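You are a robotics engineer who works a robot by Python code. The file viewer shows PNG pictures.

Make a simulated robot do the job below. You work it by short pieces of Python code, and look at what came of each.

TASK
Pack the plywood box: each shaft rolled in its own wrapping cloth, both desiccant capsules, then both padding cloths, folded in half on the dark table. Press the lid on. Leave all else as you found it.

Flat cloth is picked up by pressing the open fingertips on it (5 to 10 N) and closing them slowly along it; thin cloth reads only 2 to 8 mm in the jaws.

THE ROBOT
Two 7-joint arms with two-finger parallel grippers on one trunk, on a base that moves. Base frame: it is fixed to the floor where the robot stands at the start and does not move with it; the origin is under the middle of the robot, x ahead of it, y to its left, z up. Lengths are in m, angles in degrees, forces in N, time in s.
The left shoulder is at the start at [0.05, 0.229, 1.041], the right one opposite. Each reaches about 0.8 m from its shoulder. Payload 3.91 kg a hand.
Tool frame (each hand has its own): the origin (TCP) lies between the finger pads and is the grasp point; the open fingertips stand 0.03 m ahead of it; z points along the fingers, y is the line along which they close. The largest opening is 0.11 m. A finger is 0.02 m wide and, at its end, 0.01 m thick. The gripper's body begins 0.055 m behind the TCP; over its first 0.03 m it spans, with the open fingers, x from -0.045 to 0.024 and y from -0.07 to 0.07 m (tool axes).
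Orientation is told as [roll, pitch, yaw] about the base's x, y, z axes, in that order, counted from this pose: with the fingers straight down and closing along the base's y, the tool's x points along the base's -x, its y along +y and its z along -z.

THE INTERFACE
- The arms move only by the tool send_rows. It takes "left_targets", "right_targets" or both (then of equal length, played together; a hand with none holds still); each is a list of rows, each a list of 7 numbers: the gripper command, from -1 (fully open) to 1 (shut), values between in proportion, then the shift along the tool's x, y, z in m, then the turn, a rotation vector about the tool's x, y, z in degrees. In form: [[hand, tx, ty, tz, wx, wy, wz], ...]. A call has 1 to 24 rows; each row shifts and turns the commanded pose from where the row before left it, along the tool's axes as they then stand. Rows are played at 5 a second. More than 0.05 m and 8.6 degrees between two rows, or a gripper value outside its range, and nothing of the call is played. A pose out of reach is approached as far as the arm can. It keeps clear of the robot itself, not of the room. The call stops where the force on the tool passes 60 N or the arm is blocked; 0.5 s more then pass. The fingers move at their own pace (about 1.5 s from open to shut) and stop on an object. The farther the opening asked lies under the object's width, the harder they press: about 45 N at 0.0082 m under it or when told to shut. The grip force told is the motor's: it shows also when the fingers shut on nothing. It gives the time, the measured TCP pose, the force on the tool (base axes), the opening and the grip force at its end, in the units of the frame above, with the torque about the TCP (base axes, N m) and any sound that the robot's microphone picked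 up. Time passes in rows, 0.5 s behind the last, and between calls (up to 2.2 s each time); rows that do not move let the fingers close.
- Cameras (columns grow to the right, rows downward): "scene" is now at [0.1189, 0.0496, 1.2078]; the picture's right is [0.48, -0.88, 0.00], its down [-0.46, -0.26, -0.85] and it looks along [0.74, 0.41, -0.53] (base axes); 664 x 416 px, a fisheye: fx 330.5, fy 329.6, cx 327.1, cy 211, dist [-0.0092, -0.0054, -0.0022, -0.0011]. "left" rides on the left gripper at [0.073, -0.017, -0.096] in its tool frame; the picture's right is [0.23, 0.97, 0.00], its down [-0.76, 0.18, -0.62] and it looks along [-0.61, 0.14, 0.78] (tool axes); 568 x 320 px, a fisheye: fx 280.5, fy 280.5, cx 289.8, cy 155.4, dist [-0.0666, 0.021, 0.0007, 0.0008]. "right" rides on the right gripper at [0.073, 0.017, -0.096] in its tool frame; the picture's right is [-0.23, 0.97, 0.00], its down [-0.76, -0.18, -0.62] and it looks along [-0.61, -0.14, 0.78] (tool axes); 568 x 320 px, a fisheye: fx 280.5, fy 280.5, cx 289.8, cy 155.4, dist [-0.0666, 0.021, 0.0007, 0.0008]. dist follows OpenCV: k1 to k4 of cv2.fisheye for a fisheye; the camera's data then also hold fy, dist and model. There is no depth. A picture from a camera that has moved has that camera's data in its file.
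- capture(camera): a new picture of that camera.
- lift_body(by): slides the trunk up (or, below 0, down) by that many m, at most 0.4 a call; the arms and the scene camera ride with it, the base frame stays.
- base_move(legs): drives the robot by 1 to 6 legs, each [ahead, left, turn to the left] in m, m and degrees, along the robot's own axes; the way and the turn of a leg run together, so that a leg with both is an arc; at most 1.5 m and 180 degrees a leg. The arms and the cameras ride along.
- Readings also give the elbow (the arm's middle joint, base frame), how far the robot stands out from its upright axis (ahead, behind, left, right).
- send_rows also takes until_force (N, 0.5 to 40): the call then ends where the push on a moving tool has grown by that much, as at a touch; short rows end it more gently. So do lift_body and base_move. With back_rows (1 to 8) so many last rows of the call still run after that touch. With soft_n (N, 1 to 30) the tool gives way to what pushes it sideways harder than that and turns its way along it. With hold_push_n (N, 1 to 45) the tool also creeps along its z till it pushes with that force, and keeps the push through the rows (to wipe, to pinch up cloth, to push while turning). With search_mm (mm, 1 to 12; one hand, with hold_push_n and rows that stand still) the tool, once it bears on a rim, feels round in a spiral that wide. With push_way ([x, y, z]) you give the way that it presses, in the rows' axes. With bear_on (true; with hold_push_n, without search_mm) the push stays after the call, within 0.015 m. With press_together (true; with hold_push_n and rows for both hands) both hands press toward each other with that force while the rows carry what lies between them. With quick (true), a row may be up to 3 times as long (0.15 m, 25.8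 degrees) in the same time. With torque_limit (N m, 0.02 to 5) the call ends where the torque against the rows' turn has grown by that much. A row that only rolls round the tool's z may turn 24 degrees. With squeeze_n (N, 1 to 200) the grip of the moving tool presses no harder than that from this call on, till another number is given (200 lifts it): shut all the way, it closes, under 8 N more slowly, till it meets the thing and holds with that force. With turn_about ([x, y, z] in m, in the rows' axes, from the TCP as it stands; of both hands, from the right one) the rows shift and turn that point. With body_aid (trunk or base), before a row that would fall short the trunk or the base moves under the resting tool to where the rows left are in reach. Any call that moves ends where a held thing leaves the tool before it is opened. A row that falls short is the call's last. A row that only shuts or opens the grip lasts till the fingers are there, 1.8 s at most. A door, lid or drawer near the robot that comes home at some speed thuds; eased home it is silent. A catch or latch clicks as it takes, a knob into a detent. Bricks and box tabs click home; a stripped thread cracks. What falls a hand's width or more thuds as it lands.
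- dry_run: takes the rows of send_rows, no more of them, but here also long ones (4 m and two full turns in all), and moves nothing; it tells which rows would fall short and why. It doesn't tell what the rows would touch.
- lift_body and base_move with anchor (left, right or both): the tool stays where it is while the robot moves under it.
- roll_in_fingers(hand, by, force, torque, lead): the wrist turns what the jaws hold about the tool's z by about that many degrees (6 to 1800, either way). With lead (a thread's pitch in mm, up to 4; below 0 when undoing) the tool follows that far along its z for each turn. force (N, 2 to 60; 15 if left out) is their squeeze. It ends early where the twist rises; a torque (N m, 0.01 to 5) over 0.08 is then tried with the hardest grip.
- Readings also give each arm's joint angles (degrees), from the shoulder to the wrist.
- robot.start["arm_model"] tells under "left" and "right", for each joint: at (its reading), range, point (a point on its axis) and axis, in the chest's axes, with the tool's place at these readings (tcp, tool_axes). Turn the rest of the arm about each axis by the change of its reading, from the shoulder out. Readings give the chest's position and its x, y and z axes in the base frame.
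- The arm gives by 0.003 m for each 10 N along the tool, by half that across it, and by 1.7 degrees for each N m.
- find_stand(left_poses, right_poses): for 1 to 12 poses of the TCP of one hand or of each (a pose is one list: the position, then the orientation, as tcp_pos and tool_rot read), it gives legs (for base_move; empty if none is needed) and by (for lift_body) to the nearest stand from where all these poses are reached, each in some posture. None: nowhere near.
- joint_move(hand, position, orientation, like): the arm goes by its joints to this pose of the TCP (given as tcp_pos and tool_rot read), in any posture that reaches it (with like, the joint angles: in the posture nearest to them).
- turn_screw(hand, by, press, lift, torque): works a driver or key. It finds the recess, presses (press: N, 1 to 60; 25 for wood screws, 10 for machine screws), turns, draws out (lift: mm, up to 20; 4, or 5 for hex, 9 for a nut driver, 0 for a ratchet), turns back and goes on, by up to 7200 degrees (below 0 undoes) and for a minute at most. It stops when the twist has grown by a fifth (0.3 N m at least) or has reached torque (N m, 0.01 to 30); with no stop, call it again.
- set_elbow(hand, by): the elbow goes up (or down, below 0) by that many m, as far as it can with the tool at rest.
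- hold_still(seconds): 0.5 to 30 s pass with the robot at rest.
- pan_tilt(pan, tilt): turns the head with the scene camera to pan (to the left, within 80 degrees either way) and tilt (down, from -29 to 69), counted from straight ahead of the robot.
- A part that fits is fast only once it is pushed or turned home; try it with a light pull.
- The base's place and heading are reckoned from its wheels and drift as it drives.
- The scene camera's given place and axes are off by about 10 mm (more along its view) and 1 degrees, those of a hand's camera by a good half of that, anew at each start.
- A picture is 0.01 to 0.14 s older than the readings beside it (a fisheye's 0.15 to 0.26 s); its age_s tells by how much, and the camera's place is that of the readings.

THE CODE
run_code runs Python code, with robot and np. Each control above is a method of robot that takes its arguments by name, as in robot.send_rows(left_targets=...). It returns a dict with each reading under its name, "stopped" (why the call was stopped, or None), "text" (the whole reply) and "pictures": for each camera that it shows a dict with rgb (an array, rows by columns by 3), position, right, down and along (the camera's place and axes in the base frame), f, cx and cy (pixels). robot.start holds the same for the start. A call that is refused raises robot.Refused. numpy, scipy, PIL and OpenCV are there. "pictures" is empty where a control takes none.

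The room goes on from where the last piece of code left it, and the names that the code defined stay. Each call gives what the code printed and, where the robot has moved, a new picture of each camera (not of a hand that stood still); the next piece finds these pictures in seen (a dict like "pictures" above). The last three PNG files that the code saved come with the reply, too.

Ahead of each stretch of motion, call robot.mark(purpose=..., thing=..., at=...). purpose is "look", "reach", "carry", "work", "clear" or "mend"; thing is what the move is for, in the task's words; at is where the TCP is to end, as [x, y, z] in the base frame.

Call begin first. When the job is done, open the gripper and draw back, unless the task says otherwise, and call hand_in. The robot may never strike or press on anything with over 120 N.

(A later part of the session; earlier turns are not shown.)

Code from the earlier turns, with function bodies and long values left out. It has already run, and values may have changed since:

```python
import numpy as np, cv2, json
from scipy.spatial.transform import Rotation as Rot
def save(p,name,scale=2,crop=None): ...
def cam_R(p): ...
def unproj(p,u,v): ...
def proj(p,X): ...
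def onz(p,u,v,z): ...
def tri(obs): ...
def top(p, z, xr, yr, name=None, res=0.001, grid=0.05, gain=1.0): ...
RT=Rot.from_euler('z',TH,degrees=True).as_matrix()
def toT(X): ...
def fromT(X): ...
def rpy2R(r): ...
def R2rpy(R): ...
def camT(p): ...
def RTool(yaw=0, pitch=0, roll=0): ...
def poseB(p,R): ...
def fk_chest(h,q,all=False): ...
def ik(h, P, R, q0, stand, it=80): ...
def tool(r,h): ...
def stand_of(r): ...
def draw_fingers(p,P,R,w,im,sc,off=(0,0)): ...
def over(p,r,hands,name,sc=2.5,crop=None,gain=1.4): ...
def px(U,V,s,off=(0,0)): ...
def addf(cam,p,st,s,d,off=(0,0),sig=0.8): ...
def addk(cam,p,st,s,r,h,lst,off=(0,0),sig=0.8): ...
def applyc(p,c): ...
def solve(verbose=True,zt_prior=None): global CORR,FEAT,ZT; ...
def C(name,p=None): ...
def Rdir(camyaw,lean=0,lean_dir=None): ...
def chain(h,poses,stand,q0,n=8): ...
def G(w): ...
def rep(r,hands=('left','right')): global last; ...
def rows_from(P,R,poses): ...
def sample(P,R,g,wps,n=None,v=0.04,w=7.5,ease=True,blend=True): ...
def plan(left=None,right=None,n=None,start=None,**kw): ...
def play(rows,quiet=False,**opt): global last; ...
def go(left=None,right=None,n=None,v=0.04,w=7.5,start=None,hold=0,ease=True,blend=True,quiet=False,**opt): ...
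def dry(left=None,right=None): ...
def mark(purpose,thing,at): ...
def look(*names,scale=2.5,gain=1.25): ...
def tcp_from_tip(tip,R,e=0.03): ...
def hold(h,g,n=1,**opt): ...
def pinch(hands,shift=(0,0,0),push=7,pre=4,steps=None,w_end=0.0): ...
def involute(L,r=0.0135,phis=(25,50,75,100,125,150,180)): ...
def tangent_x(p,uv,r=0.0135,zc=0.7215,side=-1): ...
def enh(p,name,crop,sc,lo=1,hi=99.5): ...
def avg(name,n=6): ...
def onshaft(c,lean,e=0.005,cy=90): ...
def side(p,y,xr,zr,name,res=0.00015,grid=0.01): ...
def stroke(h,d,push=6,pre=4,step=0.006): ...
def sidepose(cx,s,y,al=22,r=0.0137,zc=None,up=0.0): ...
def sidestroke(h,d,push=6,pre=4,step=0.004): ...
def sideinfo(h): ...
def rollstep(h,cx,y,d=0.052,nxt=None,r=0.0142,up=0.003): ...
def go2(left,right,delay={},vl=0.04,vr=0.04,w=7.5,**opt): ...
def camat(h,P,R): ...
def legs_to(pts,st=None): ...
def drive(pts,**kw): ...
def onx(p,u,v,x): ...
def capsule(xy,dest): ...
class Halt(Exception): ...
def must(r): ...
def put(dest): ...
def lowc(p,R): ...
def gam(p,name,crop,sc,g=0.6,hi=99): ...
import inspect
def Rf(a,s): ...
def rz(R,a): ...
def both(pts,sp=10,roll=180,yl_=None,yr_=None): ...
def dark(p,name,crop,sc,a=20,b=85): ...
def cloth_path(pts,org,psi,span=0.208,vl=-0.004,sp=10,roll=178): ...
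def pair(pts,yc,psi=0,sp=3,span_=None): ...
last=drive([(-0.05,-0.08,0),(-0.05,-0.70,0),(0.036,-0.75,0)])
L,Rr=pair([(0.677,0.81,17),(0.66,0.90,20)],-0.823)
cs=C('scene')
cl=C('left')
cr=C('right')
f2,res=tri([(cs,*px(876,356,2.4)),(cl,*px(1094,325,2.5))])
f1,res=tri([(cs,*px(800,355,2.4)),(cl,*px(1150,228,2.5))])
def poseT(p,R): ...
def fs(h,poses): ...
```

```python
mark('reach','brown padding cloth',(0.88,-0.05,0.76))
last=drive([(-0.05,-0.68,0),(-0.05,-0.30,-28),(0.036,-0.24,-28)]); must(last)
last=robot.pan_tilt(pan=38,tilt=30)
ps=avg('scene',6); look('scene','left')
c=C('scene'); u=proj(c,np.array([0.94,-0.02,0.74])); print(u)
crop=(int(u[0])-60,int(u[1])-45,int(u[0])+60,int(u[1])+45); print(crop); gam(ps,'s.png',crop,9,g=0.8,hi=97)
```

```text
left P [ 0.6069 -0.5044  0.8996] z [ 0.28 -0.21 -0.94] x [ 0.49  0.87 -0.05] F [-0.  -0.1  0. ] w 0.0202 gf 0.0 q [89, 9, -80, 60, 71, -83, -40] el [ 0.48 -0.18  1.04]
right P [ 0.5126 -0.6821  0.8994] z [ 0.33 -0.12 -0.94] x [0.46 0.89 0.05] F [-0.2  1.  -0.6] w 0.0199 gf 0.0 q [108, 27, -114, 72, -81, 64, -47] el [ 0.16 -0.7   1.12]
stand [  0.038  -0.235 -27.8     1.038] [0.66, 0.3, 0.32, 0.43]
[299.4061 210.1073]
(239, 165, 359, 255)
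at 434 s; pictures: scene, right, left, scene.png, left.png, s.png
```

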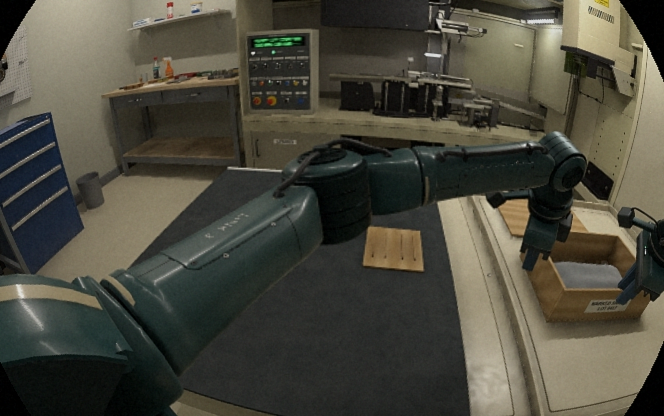

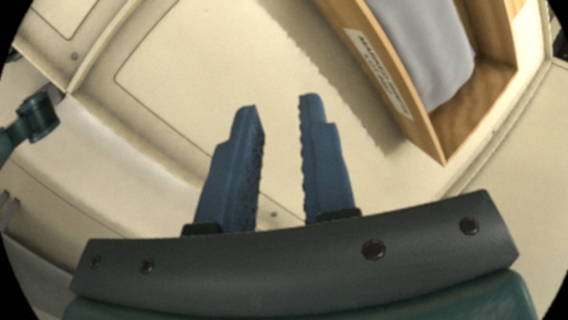

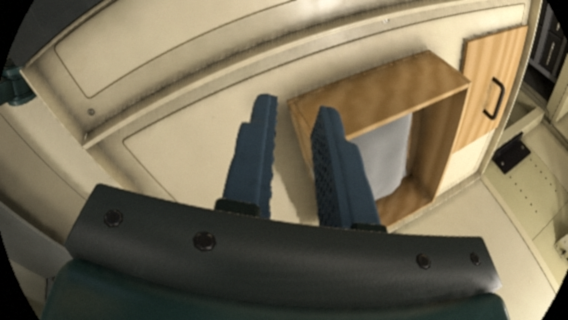

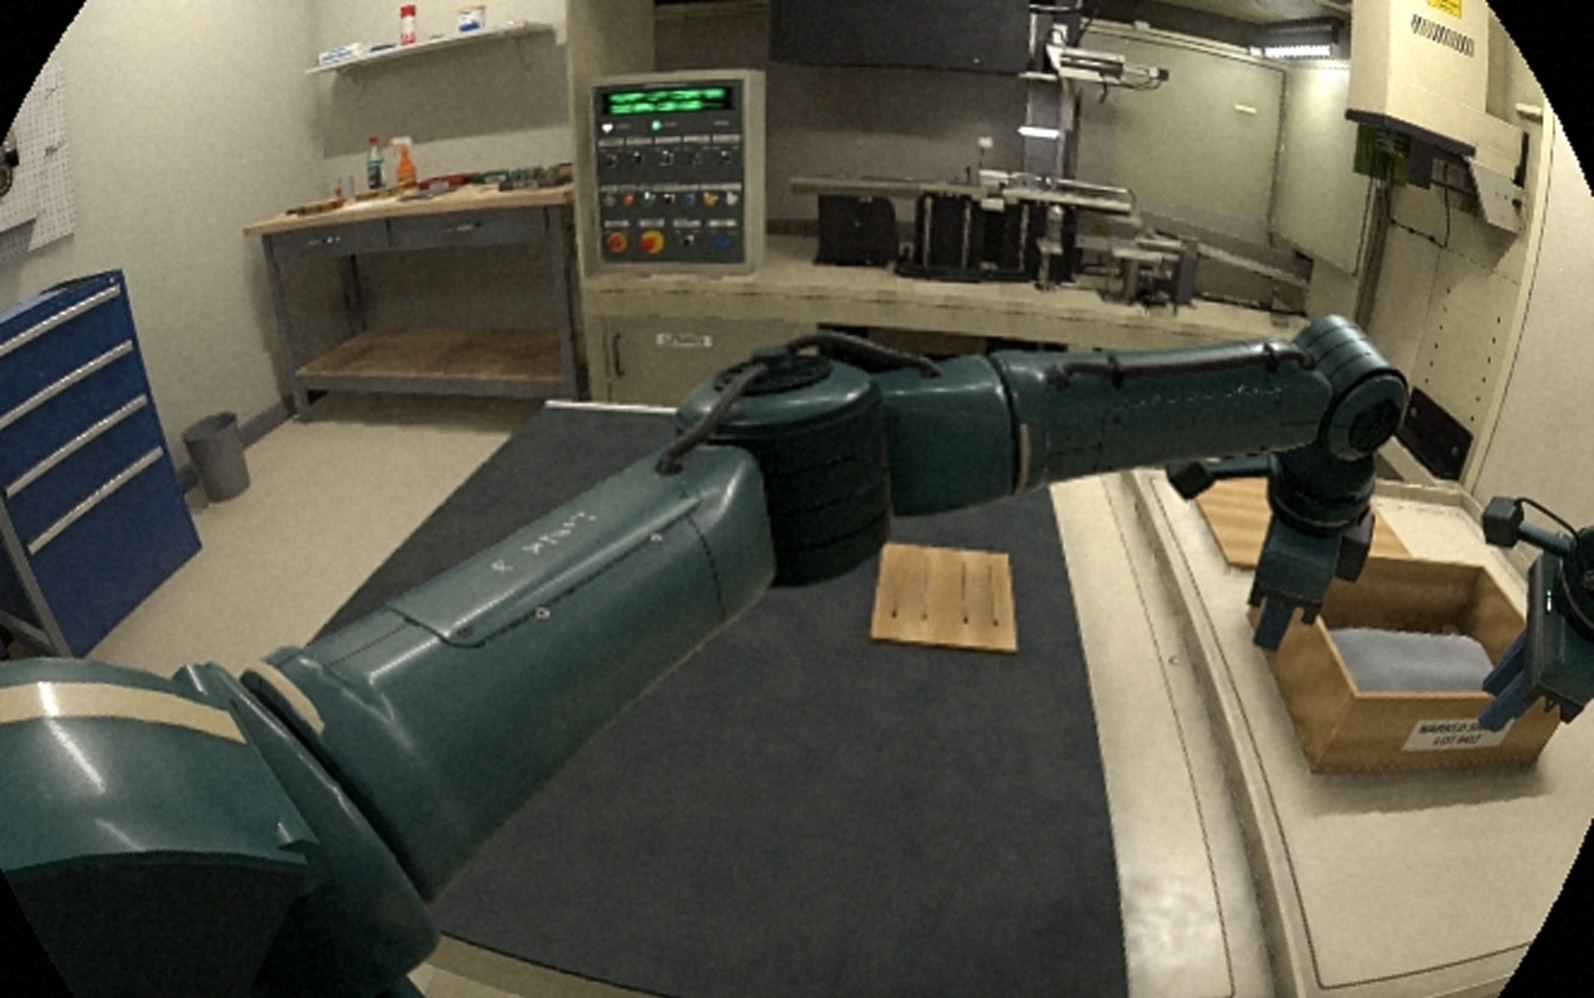

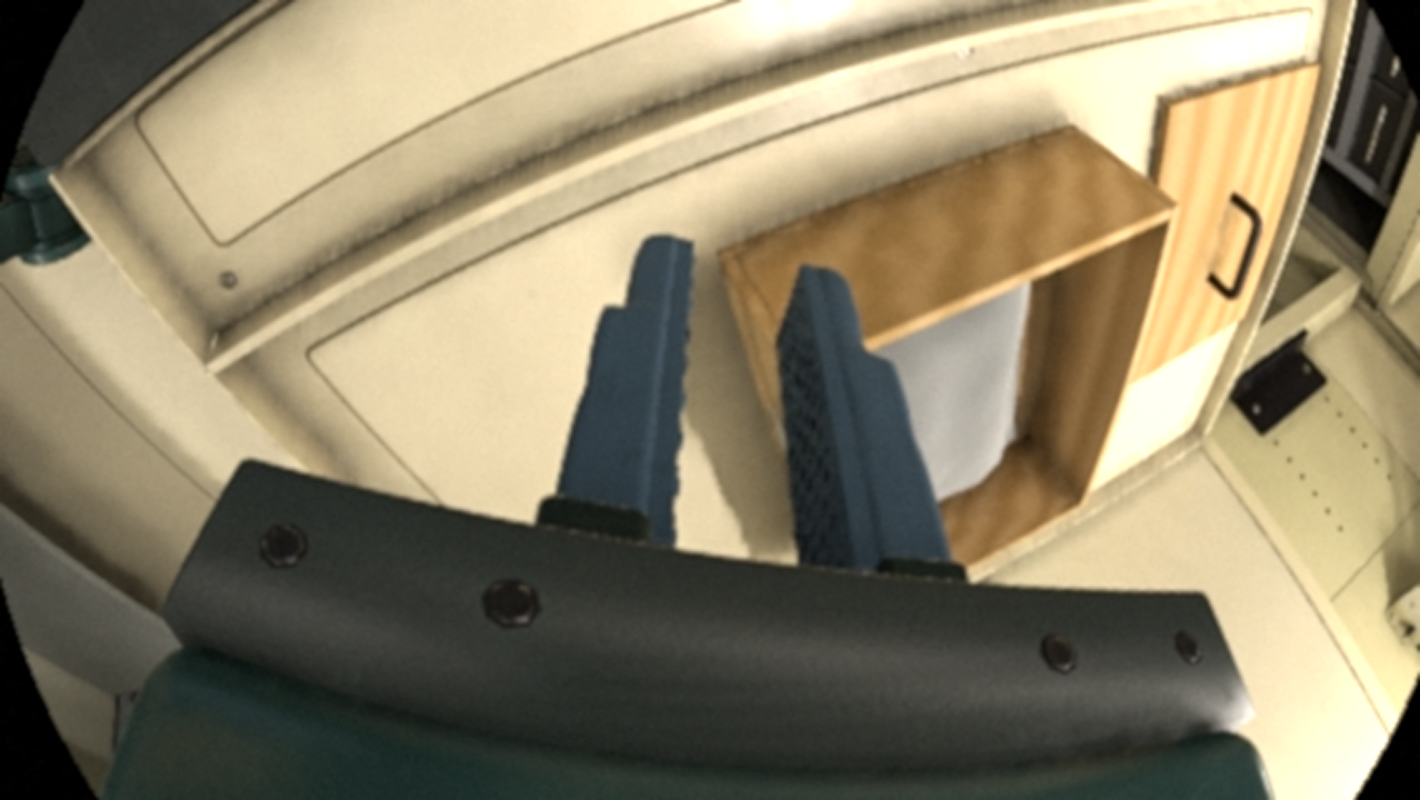

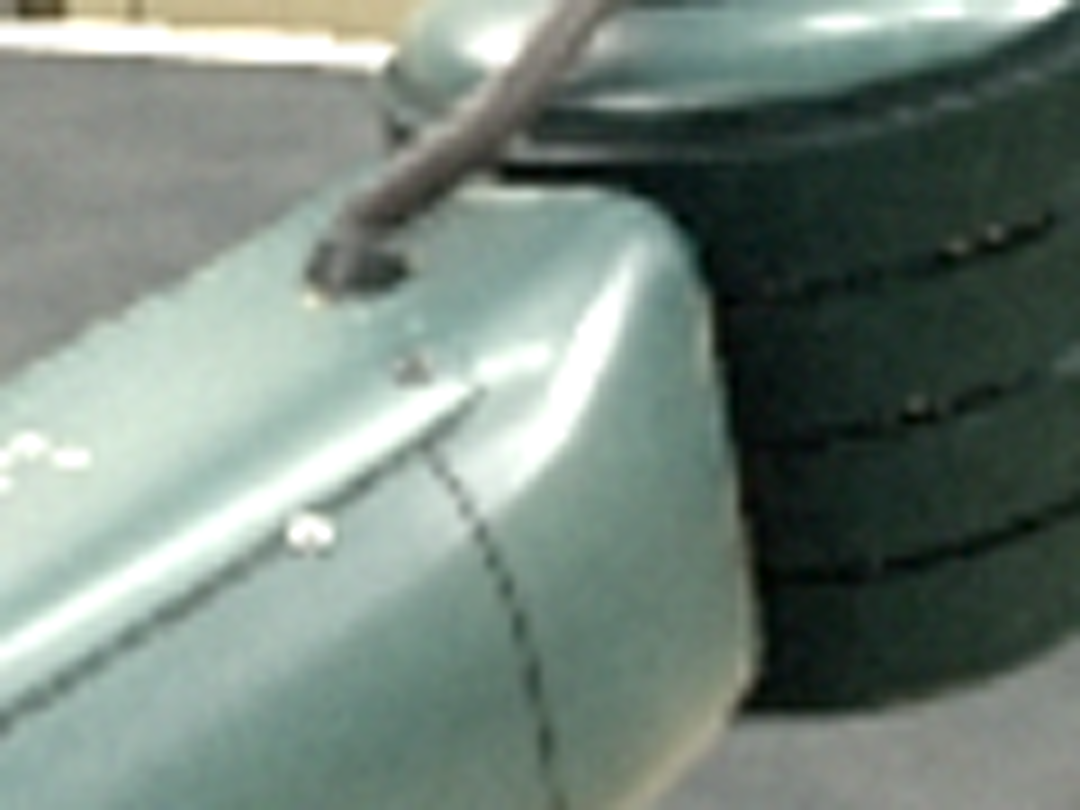

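```python
def RZ(a): return Rot.from_euler('z',a,degrees=True).as_matrix()
Rb=RZ(38)@Rf(50,0)
cor=np.array([0.88,-0.05,0.76])
pre=cor-0.15*Rb[:,2]+[0,0,0.01]
L=[((0.70,-0.30,0.90),RZ(5)@Rf(35,0),G(0.03)),(pre,Rb,None),(cor,Rb,None)]
t=dry(left=L)
if 'every row' in t:
    mark('reach','corner of the brown padding cloth',cor)
    must(go(left=L[:2],v=0.04))
    ps=avg('scene',6); pl=avg('left',5); look('scene','left')
    pb1={'scene':ps,'left':pl}
```

```text
DRY: every row is in reach
left P [ 0.7896 -0.1203  0.8664] z [ 0.61  0.47 -0.64] x [-0.62  0.79 -0.  ] F [-0.4 -0.2 -0.1] w 0.0293 gf 0.0 q [85, 47, -92, 74, 38, -89, 7] el [0.49 0.02 1.02]
  > left joints allow a turn about the tool's z of: [190.0, -230.0]
at 437 s; pictures: scene, left, scene.png, left.png
```

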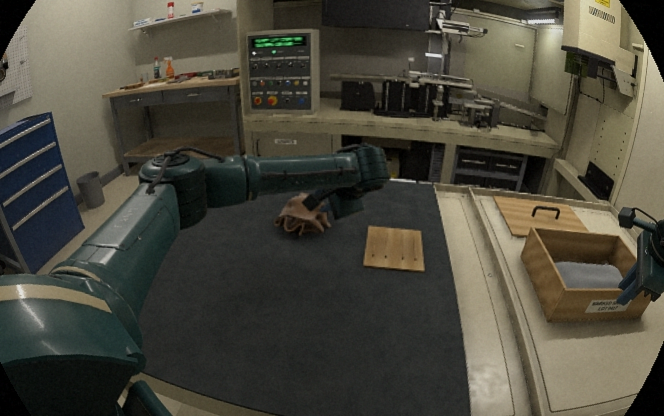

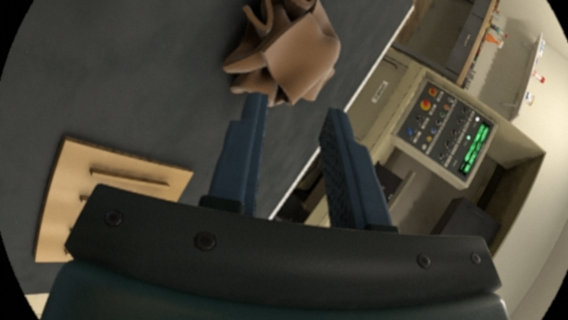

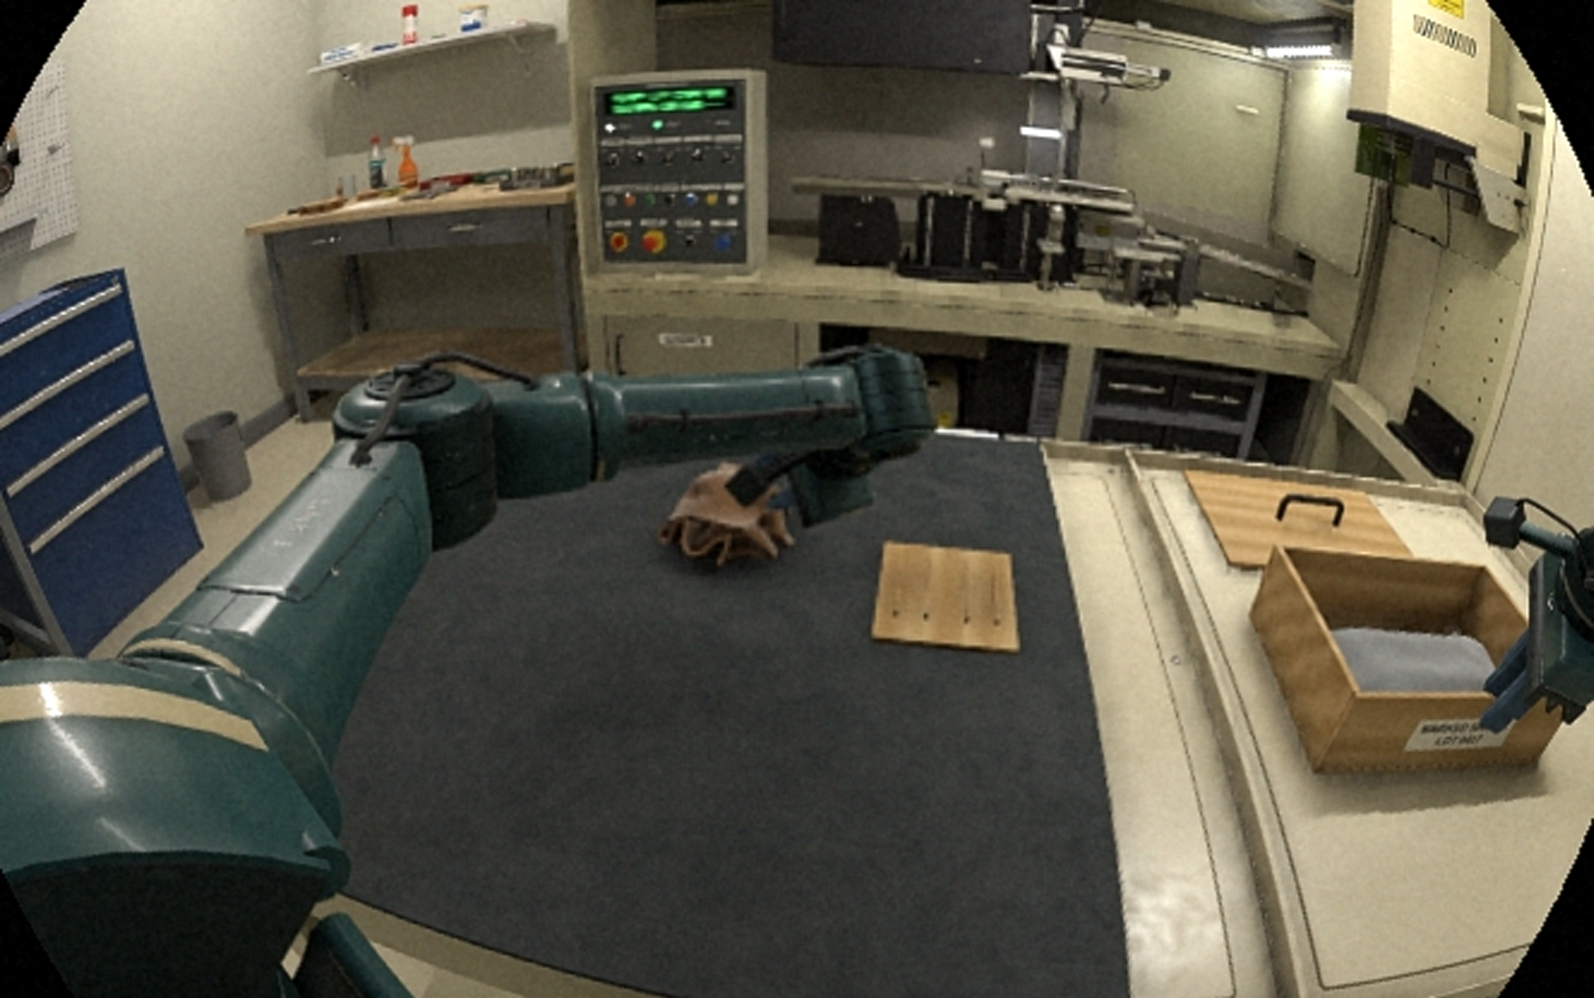

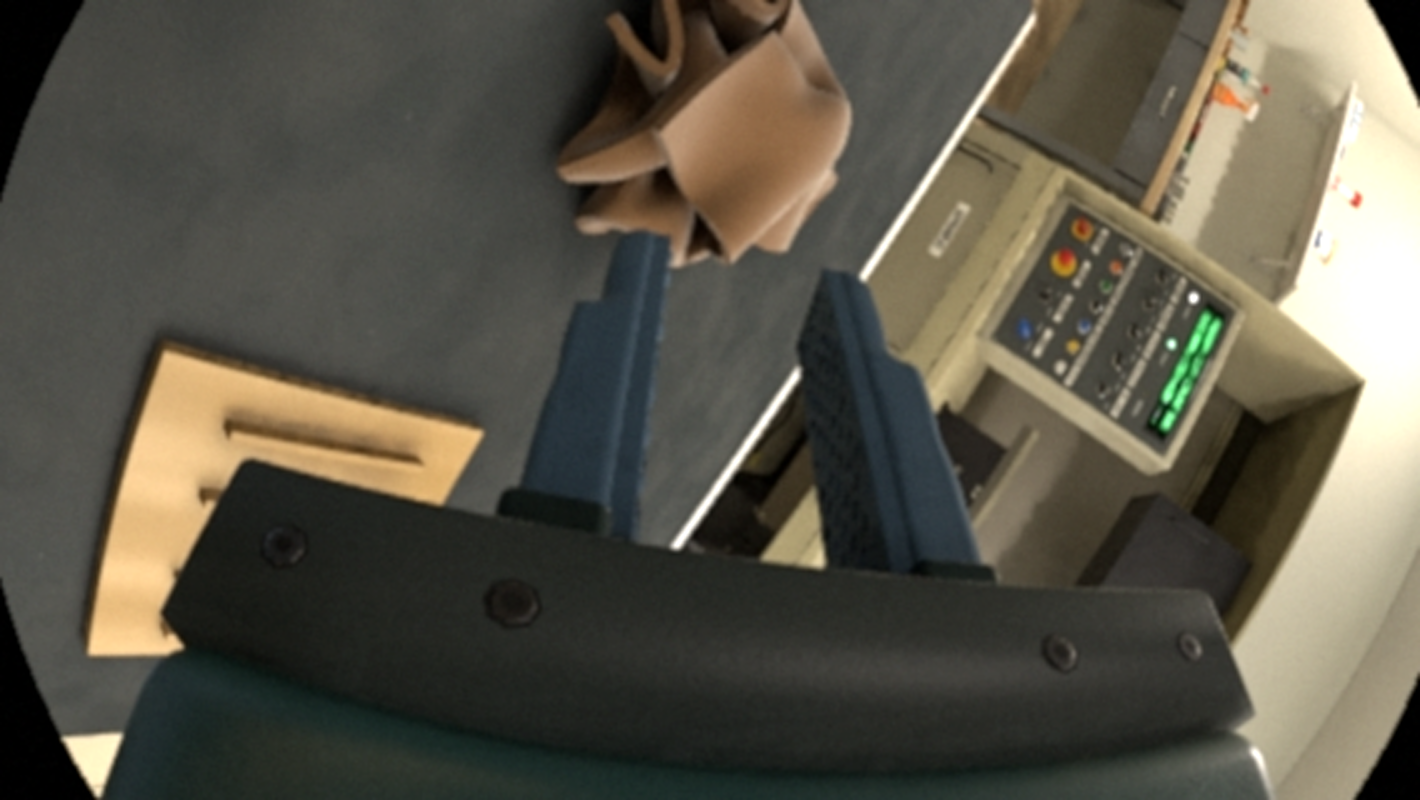

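```python
gam(pb1['scene'],'s.png',(265,182,345,245),13,g=0.75,hi=99.5)
gam(pb1['left'],'l.png',(210,0,350,115),9,g=0.7,hi=99.5)
```

```text
at 437 s; pictures: s.png, l.png
```

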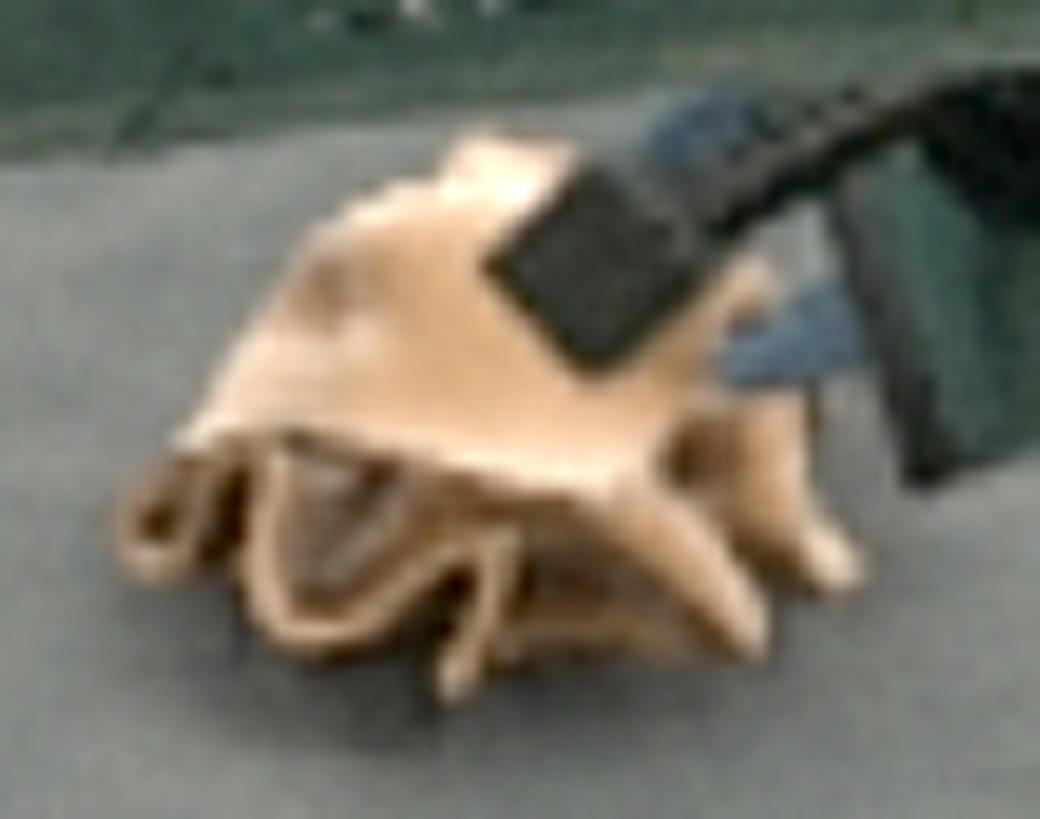

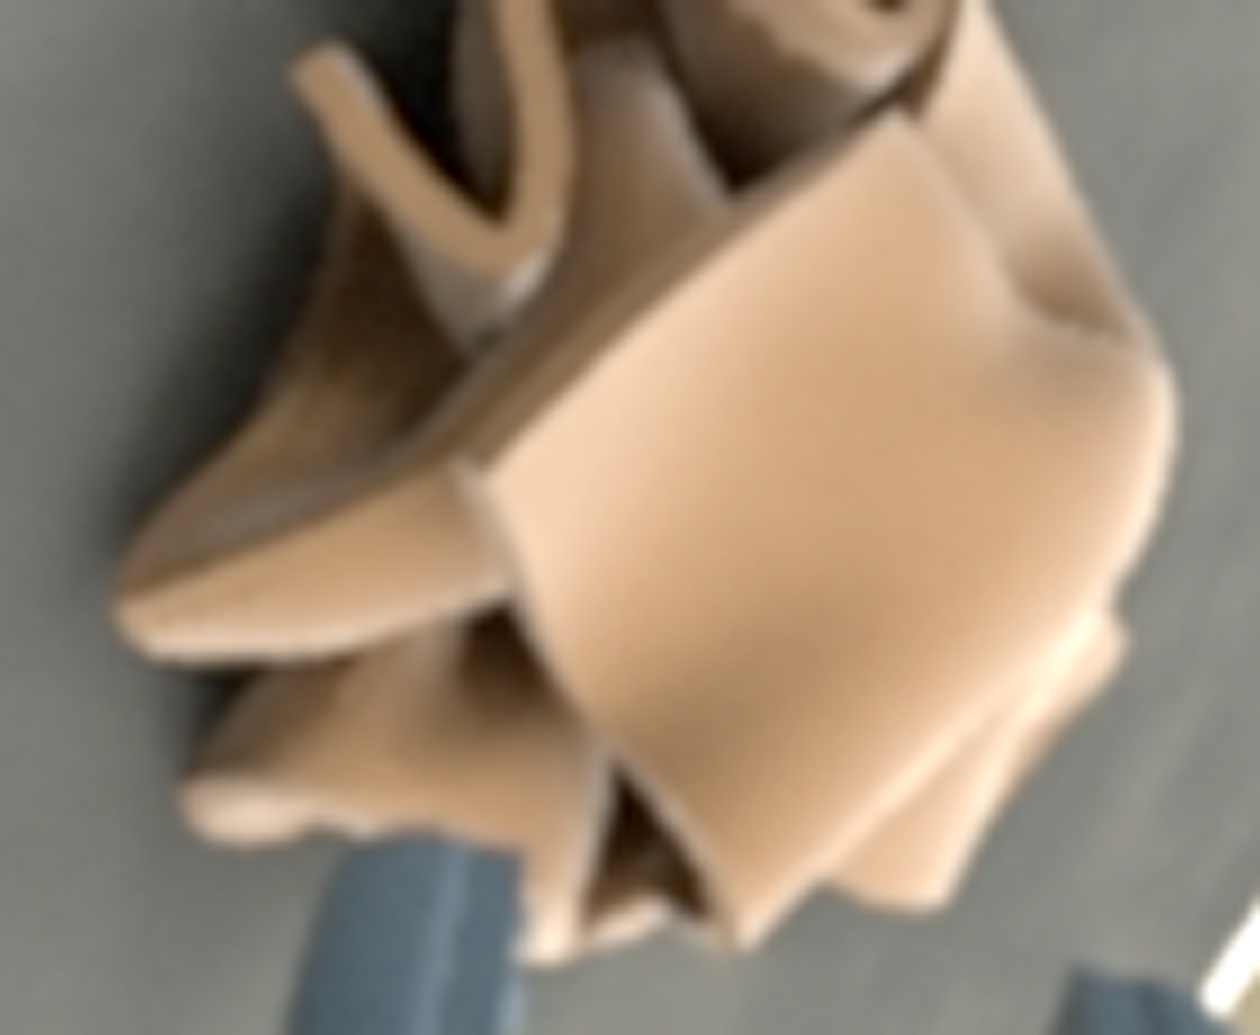

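```python
cs=C('scene',pb1['scene']); cl=C('left',pb1['left'])
S=lambda U,V:(cs,*px(U,V,13,(265,182))); Lc=lambda U,V:(cl,*px(U,V,9,(210,0)))
for nm,a,b in (('A flap corner',(605,490),(485,480)),('B free end',(458,690),(315,62)),('B2 bend',(495,535),(510,265)),('ridge tip',(750,645),(125,615)),('flap left',(290,432),(895,115)),('ridge2 tip',(835,575),(205,810)),('top left',(335,235),(1165,400))):
    X,res=tri([S(*a),Lc(*b)]); print(nm,X.round(3),res)
for U,V in ((340,180),(270,400),(130,570)): print(onz(cl,*px(U,V,9,(210,0)),0.716).round(3))
print(cl['position'])
```

```text
A flap corner [ 0.848 -0.073  0.772] [array([-0. , -0.1]), array([-0.3,  0. ])]
B free end [ 0.835 -0.046  0.732] [array([-0.3, -0.2]), array([-0.8,  0.5])]
B2 bend [ 0.845 -0.053  0.76 ] [array([0.4, 0.1]), array([ 0.7, -0.8])]
ridge tip [ 0.865 -0.098  0.728] [array([ 0., -0.]), array([-0.1, -0.1])]
flap left [0.895 0.002 0.748] [array([0.3, 0.4]), array([ 1.4, -0.2])]
ridge2 tip [ 0.896 -0.109  0.726] [array([-0., -0.]), array([-0.1,  0. ])]
top left [0.961 0.011 0.76 ] [array([ 0.1, -0.2]), array([-0.3, -0.5])]
[ 0.863 -0.045  0.716]
[ 0.875 -0.068  0.716]
[ 0.874 -0.092  0.716]
[ 0.6811 -0.116   0.9129]
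at 437 s; pictures: none, as the robot has not moved
```

```python
def cam_from(h,P,R):
    c=C(h); P0,R0_=tool(last,h); M=R@R0_.T; d=dict(c)
    d['position']=np.array(P)+M@(np.array(c['position'])-P0)
    for k in ('right','down','along'): d[k]=M@np.array(c[k])
    return d
seen['right']=robot.capture(camera='right')['pictures']['right']; seen['left']=pb1['left']
r1=cam_from('right',[0.6888,-0.081,0.8956],RZ(5)@rz(Rf(12,10),178))
l1=cam_from('left',[0.6711,0.1267,0.8947],RZ(5)@Rf(12,-10))
r2=cam_from('right',[0.6349,-0.0969,0.895],rz(Rf(8,10),180))
l2=cam_from('left',[0.6354,0.1128,0.8948],Rf(8,-10))
q=lambda c,U,V:(c,*px(U,V,2.5))
for nm,obs,new in (('A',[q(r1,370,101),q(l1,889,447),q(r2,299,214),q(l2,1000,436)],Lc(485,480)),
               ('B',[q(r1,462,113),q(l1,860,378),q(r2,382,207),q(l2,972,366)],Lc(315,62)),
               ('ridge',[q(r1,376,17),q(r2,295,131)],Lc(125,615)),
               ('flap far right',[q(r1,233,115),q(l1,962,485),q(r2,193,237),q(l2,1069,473)],Lc(740,940))):
    X,res=tri(obs); print(nm,X.round(3),res); X,res=tri(obs+[new]); print('   with new',X.round(3),res)
```

```text
A [ 0.86  -0.075  0.752] [array([-0. ,  0.6]), array([-1.6, -1. ]), array([-2.1,  1.1]), array([-0.1, -0.3])]
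   with new [ 0.86  -0.073  0.754] [array([-0.5,  2.8]), array([-0.8, -0.5]), array([-2.3,  3. ]), array([0.7, 0.2]), array([-8.1, -0.1])]
B [ 0.836 -0.048  0.723] [array([ 0.6, -0.3]), array([-1.4, -1. ]), array([-1.6,  1.1]), array([0.4, 0.2])]
   with new [ 0.836 -0.047  0.724] [array([0.2, 1.4]), array([-0.7, -0.6]), array([-1.7,  2.7]), array([1.1, 0.5]), array([-6.7,  0.4])]
ridge [ 0.875 -0.102  0.71 ] [array([ 1.1, -0.9]), array([-0.7,  1. ])]
   with new [ 0.889 -0.097  0.698] [array([-1.3,  1. ]), array([-1.2,  2. ]), array([-4.6, -1. ])]
flap far right [ 0.926 -0.092  0.768] [array([ 2.1, -0.8]), array([-0.3, -0.6]), array([-1.7,  0.9]), array([0.3, 0.6])]
   with new [ 0.925 -0.091  0.77 ] [array([1.7, 1. ]), array([ 0.2, -0.1]), array([-1.7,  2.6]), array([0.8, 1.1]), array([-6.3, -0.3])]
at 437 s; pictures: none, as the robot has not moved
```

```python
pts=[]
for nm,a,b in (('B',(462,113),(860,378)),('bend',(398,127),(885,413)),('l1a',(455,155),(888,360)),('l1b',(462,192),(915,338)),('bend2',(388,222),(972,362)),('l2a',(445,222),(958,303)),('l2b',(440,245),(978,286)),('flapL',(383,222),(988,362)),('A',(370,101),(889,447))):
    X,res=tri([q(r1,*a),q(l1,*b)]); pts.append(X); print(nm,X.round(3),res)
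d=np.linalg.norm(np.diff(pts,axis=0),axis=1); print(d.round(3),d.sum())
```

```text
B [ 0.837 -0.048  0.724] [array([-0.7,  0.3]), array([-0.6, -0.2])]
bend [ 0.855 -0.057  0.744] [array([ 1.5, -0.8]), array([1. , 0.7])]
l1a [ 0.845 -0.028  0.727] [array([-0.1,  0.1]), array([-0.2, -0. ])]
l1b [ 0.85  -0.007  0.728] [array([-1.2,  0.7]), array([-1.1, -0.6])]
bend2 [ 0.885 -0.005  0.745] [array([ 0.4, -0.2]), array([0.3, 0.3])]
l2a [0.872 0.016 0.72 ] [array([-0.1,  0.1]), array([-0.2, -0. ])]
l2b [0.879 0.03  0.721] [array([ 0.9, -0.5]), array([0.8, 0.6])]
flapL [ 0.893 -0.002  0.744] [array([-1.4,  1. ]), array([-1.3, -0.8])]
A [ 0.861 -0.075  0.753] [array([-1.3,  0.8]), array([-0.9, -0.5])]
[0.028 0.034 0.022 0.039 0.035 0.016 0.043 0.08 ] 0.29645996377694295
at 437 s; pictures: none, as the robot has not moved
```

```python
Rg=Rdir(0,58)
Bc=np.array([0.842,-0.048,0.737])
pre=Bc-0.065*Rg[:,2]
L=[(pre,Rg,G(0.024)),(Bc,Rg,None)]
t=dry(left=L)
if 'every row' in t:
    mark('reach','corner of the brown padding cloth',Bc)
    must(go(left=L[:1],v=0.03,w=8.2))
    pl=avg('left',5); pb2={'left':pl,'scene':avg('scene',4)}
    gam(pl,'l.png',(190,0,410,170),6,g=0.7,hi=99.5)
```

```text
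DRY: every row is in reach
left P [ 0.7863 -0.048   0.7717] z [ 0.85 -0.   -0.53] x [ 0.53 -0.    0.85] F [-0.4 -0.3 -0.1] w 0.0233 gf 0.0 q [90, 68, -121, 88, 15, -41, -78] el [0.44 0.13 1.03]
  > left joints allow a turn about the tool's z of: [110.0, -360.0]
at 440 s; pictures: scene, left, l.png
```

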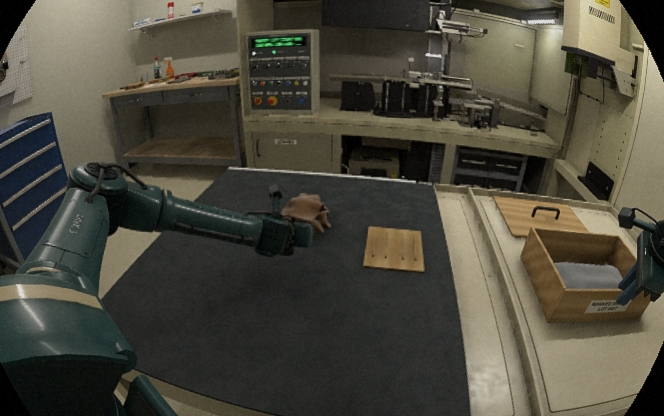

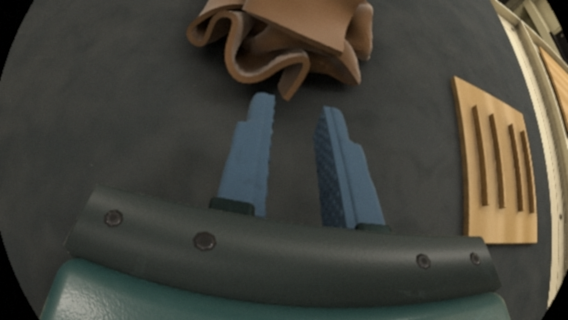

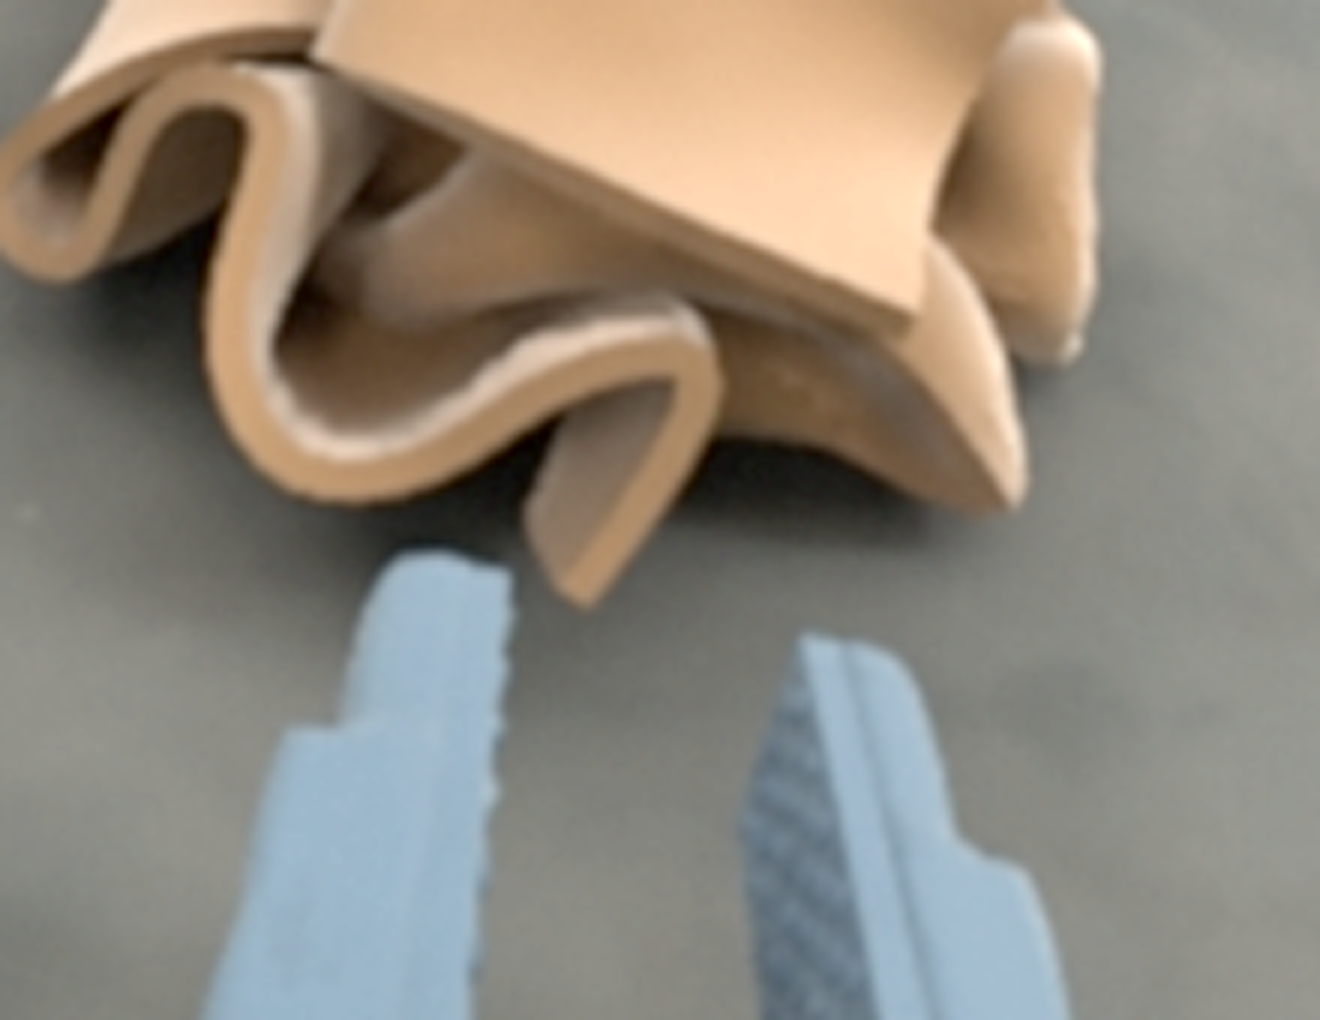

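```python
c2=C('left',pb2['left']); L2=lambda U,V:(c2,*px(U,V,6,(190,0)))
P,R=tool(last,'left')
for nm,a,b in (('A',(915,308),(487,483)),('B',(575,592),(315,62)),('bend',(697,355),(505,255)),('ridge tip',(1012,500),(125,615)),('flapL',(318,55),(895,115))):
    X,res=tri([L2(*a),Lc(*b)]); print(nm,X.round(4),res,'tool',(R.T@(X-P)).round(4))
for U,V in ((527,515),(553,425),(480,445),(350,495)):
    print([onz(c2,*px(U,V,6,(190,0)),z).round(3) for z in (0.716,0.725,0.735)])
```

```text
A [ 0.8627 -0.0698  0.7602] [array([-0.5,  0.5]), array([0.2, 0.5])] tool [0.0307 0.0217 0.071 ]
B [ 0.84   -0.0433  0.7273] [array([-0.8,  0.8]), array([0.2, 0.8])] tool [-0.0093 -0.0048  0.069 ]
bend [ 0.8572 -0.0496  0.7496] [array([-1.1,  1.6]), array([0.7, 1.1])] tool [0.0188 0.0014 0.0719]
ridge tip [ 0.8732 -0.0972  0.7202] [array([-0.3,  0.1]), array([-0. ,  0.2])] tool [0.0023 0.0491 0.101 ]
flapL [ 0.8909 -0.0019  0.7511] [array([-1.1,  1.6]), array([0.7, 1.1])] tool [ 0.0377 -0.0463  0.0996]
[array([ 0.857, -0.038,  0.716]), array([ 0.851, -0.037,  0.725]), array([ 0.844, -0.037,  0.735])]
[array([ 0.871, -0.039,  0.716]), array([ 0.864, -0.038,  0.725]), array([ 0.857, -0.038,  0.735])]
[array([ 0.866, -0.031,  0.716]), array([ 0.859, -0.031,  0.725]), array([ 0.852, -0.03 ,  0.735])]
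[array([ 0.855, -0.017,  0.716]), array([ 0.849, -0.017,  0.725]), array([ 0.843, -0.018,  0.735])]
at 440 s; pictures: none, as the robot has not moved
```

```python
P,R=tool(last,'left')
tgt=P+R@np.array([-0.005,-0.0025,0.057])
mark('reach','corner of the brown padding cloth',tgt)
r=go(left=[(P+R@np.array([-0.004,-0.0025,0.025]),Rg,None),(tgt,Rg,None)],v=0.008,ease=False,until_force=3)
pl=avg('left',3); gam(pl,'l0.png',(190,0,410,170),5,g=0.7,hi=99.5)
```

```text
left P [ 0.832  -0.0452  0.7373] z [ 0.85 -0.   -0.53] x [0.53 0.   0.85] F [-0.4 -0.3  0. ] w 0.0233 gf 0.0 q [83, 59, -120, 71, 15, -31, -74] el [0.46 0.09 1.01]
  > left joints allow a turn about the tool's z of: [120.0, -360.0]
at 443 s; pictures: scene, left, l0.png
```

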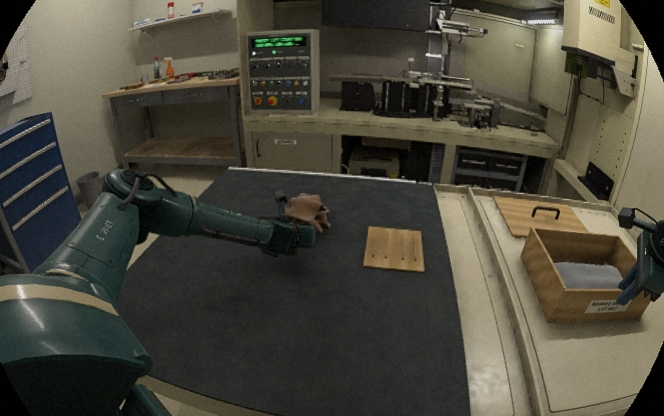

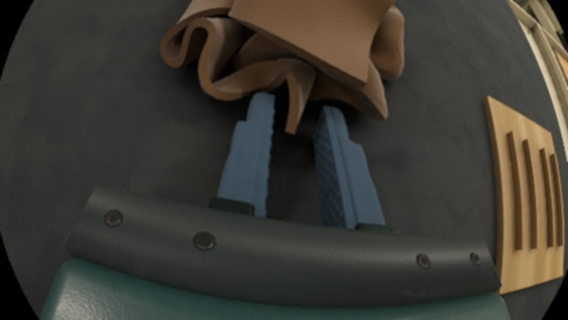

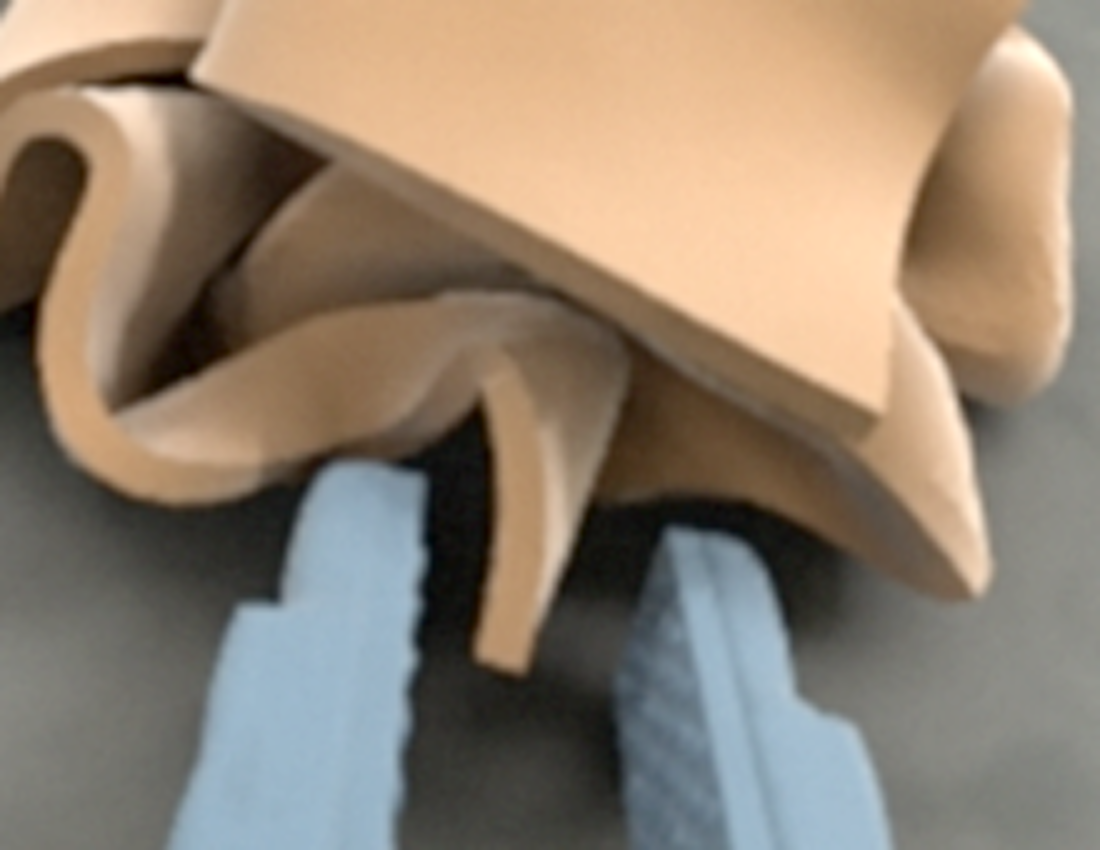

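```python
mark('reach','corner of the brown padding cloth',tgt)
r=hold('left',1.0,1)
pl=avg('left',3); gam(pl,'l0.png',(190,0,410,170),5,g=0.7,hi=99.5)
```

```text
left P [ 0.832  -0.0452  0.7373] z [ 0.85 -0.   -0.53] x [0.53 0.   0.85] F [-0.4 -0.4  0. ] w 0.0024 gf 45.1 q [83, 59, -120, 71, 15, -31, -74] el [0.46 0.09 1.01]
  > left joints allow a turn about the tool's z of: [120.0, -360.0]
at 444 s; pictures: scene, left, l0.png
```

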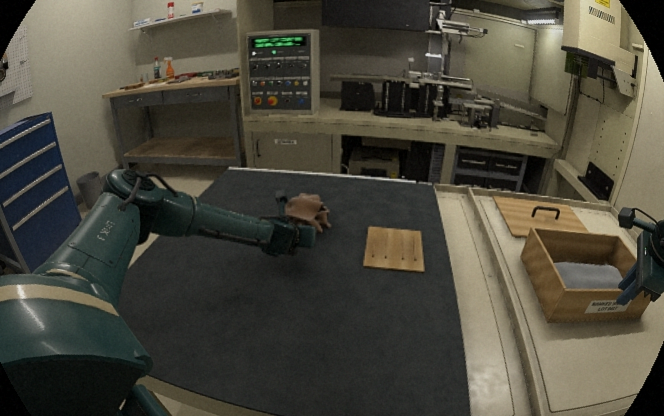

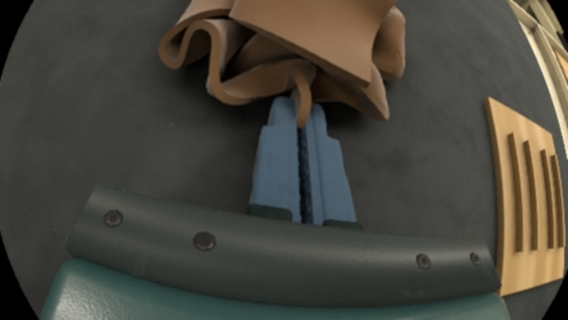

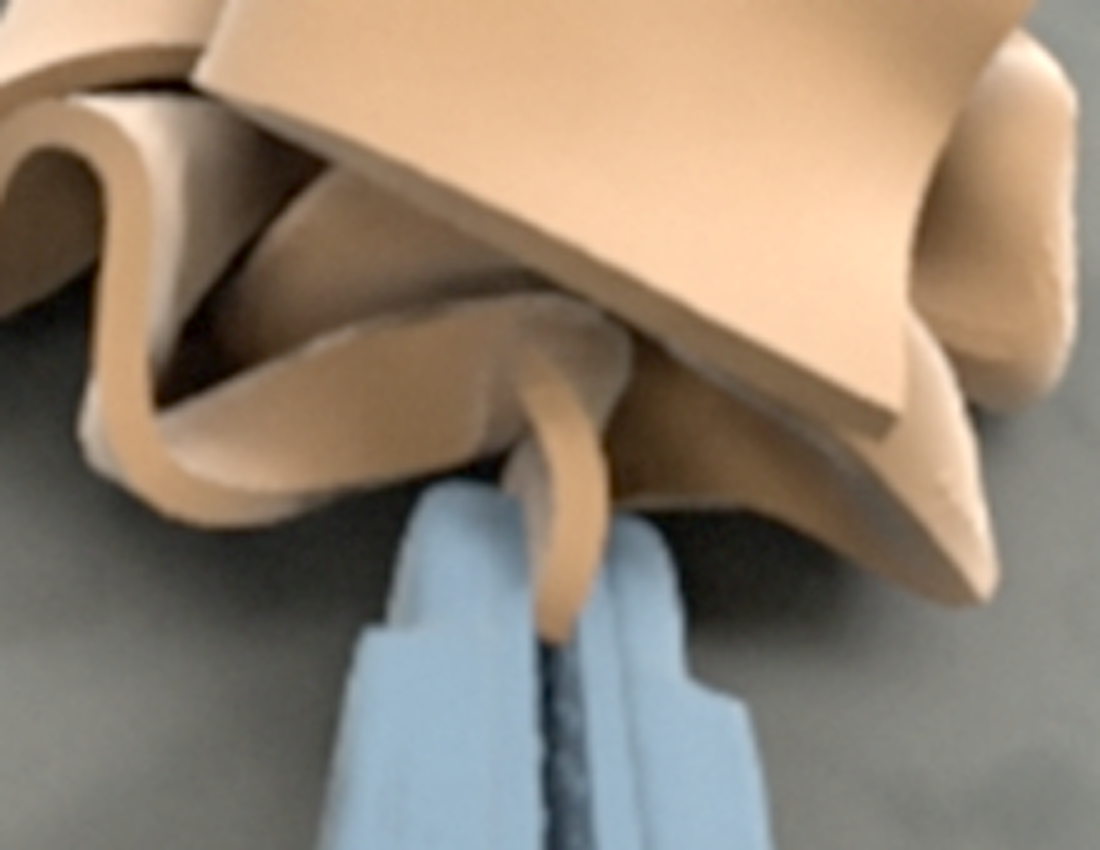

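```python
P,R=tool(last,'left')
L=[(P+[-0.012,0,0.035],Rdir(0,58),None),((0.79,-0.03,0.88),Rdir(45,42,0),None),((0.72,-0.03,1.03),Rf(28,-28),None),((0.64,-0.07,1.15),Rf(28,-42),None),((0.57,-0.12,1.185),Rf(28,-45),None)]
t=dry(left=L)
if 'every row' in t:
    mark('carry','brown padding cloth: lift it so that it hangs',L[-1][0])
    must(go(left=L,v=0.03))
    look('scene','left')
```

```text
DRY: every row is in reach
left P [ 0.5724 -0.1218  1.1863] z [ 0.33 -0.7  -0.63] x [ 0.32  0.71 -0.63] F [ 0.2 -0.6 -0.3] w 0.0024 gf 44.8 q [137, 79, -90, 100, 117, -82, -42] el [0.38 0.18 1.09]
  > left joints allow a turn about the tool's z of: [130.0, -210.0]
at 451 s; pictures: scene, left, scene.png, left.png
```

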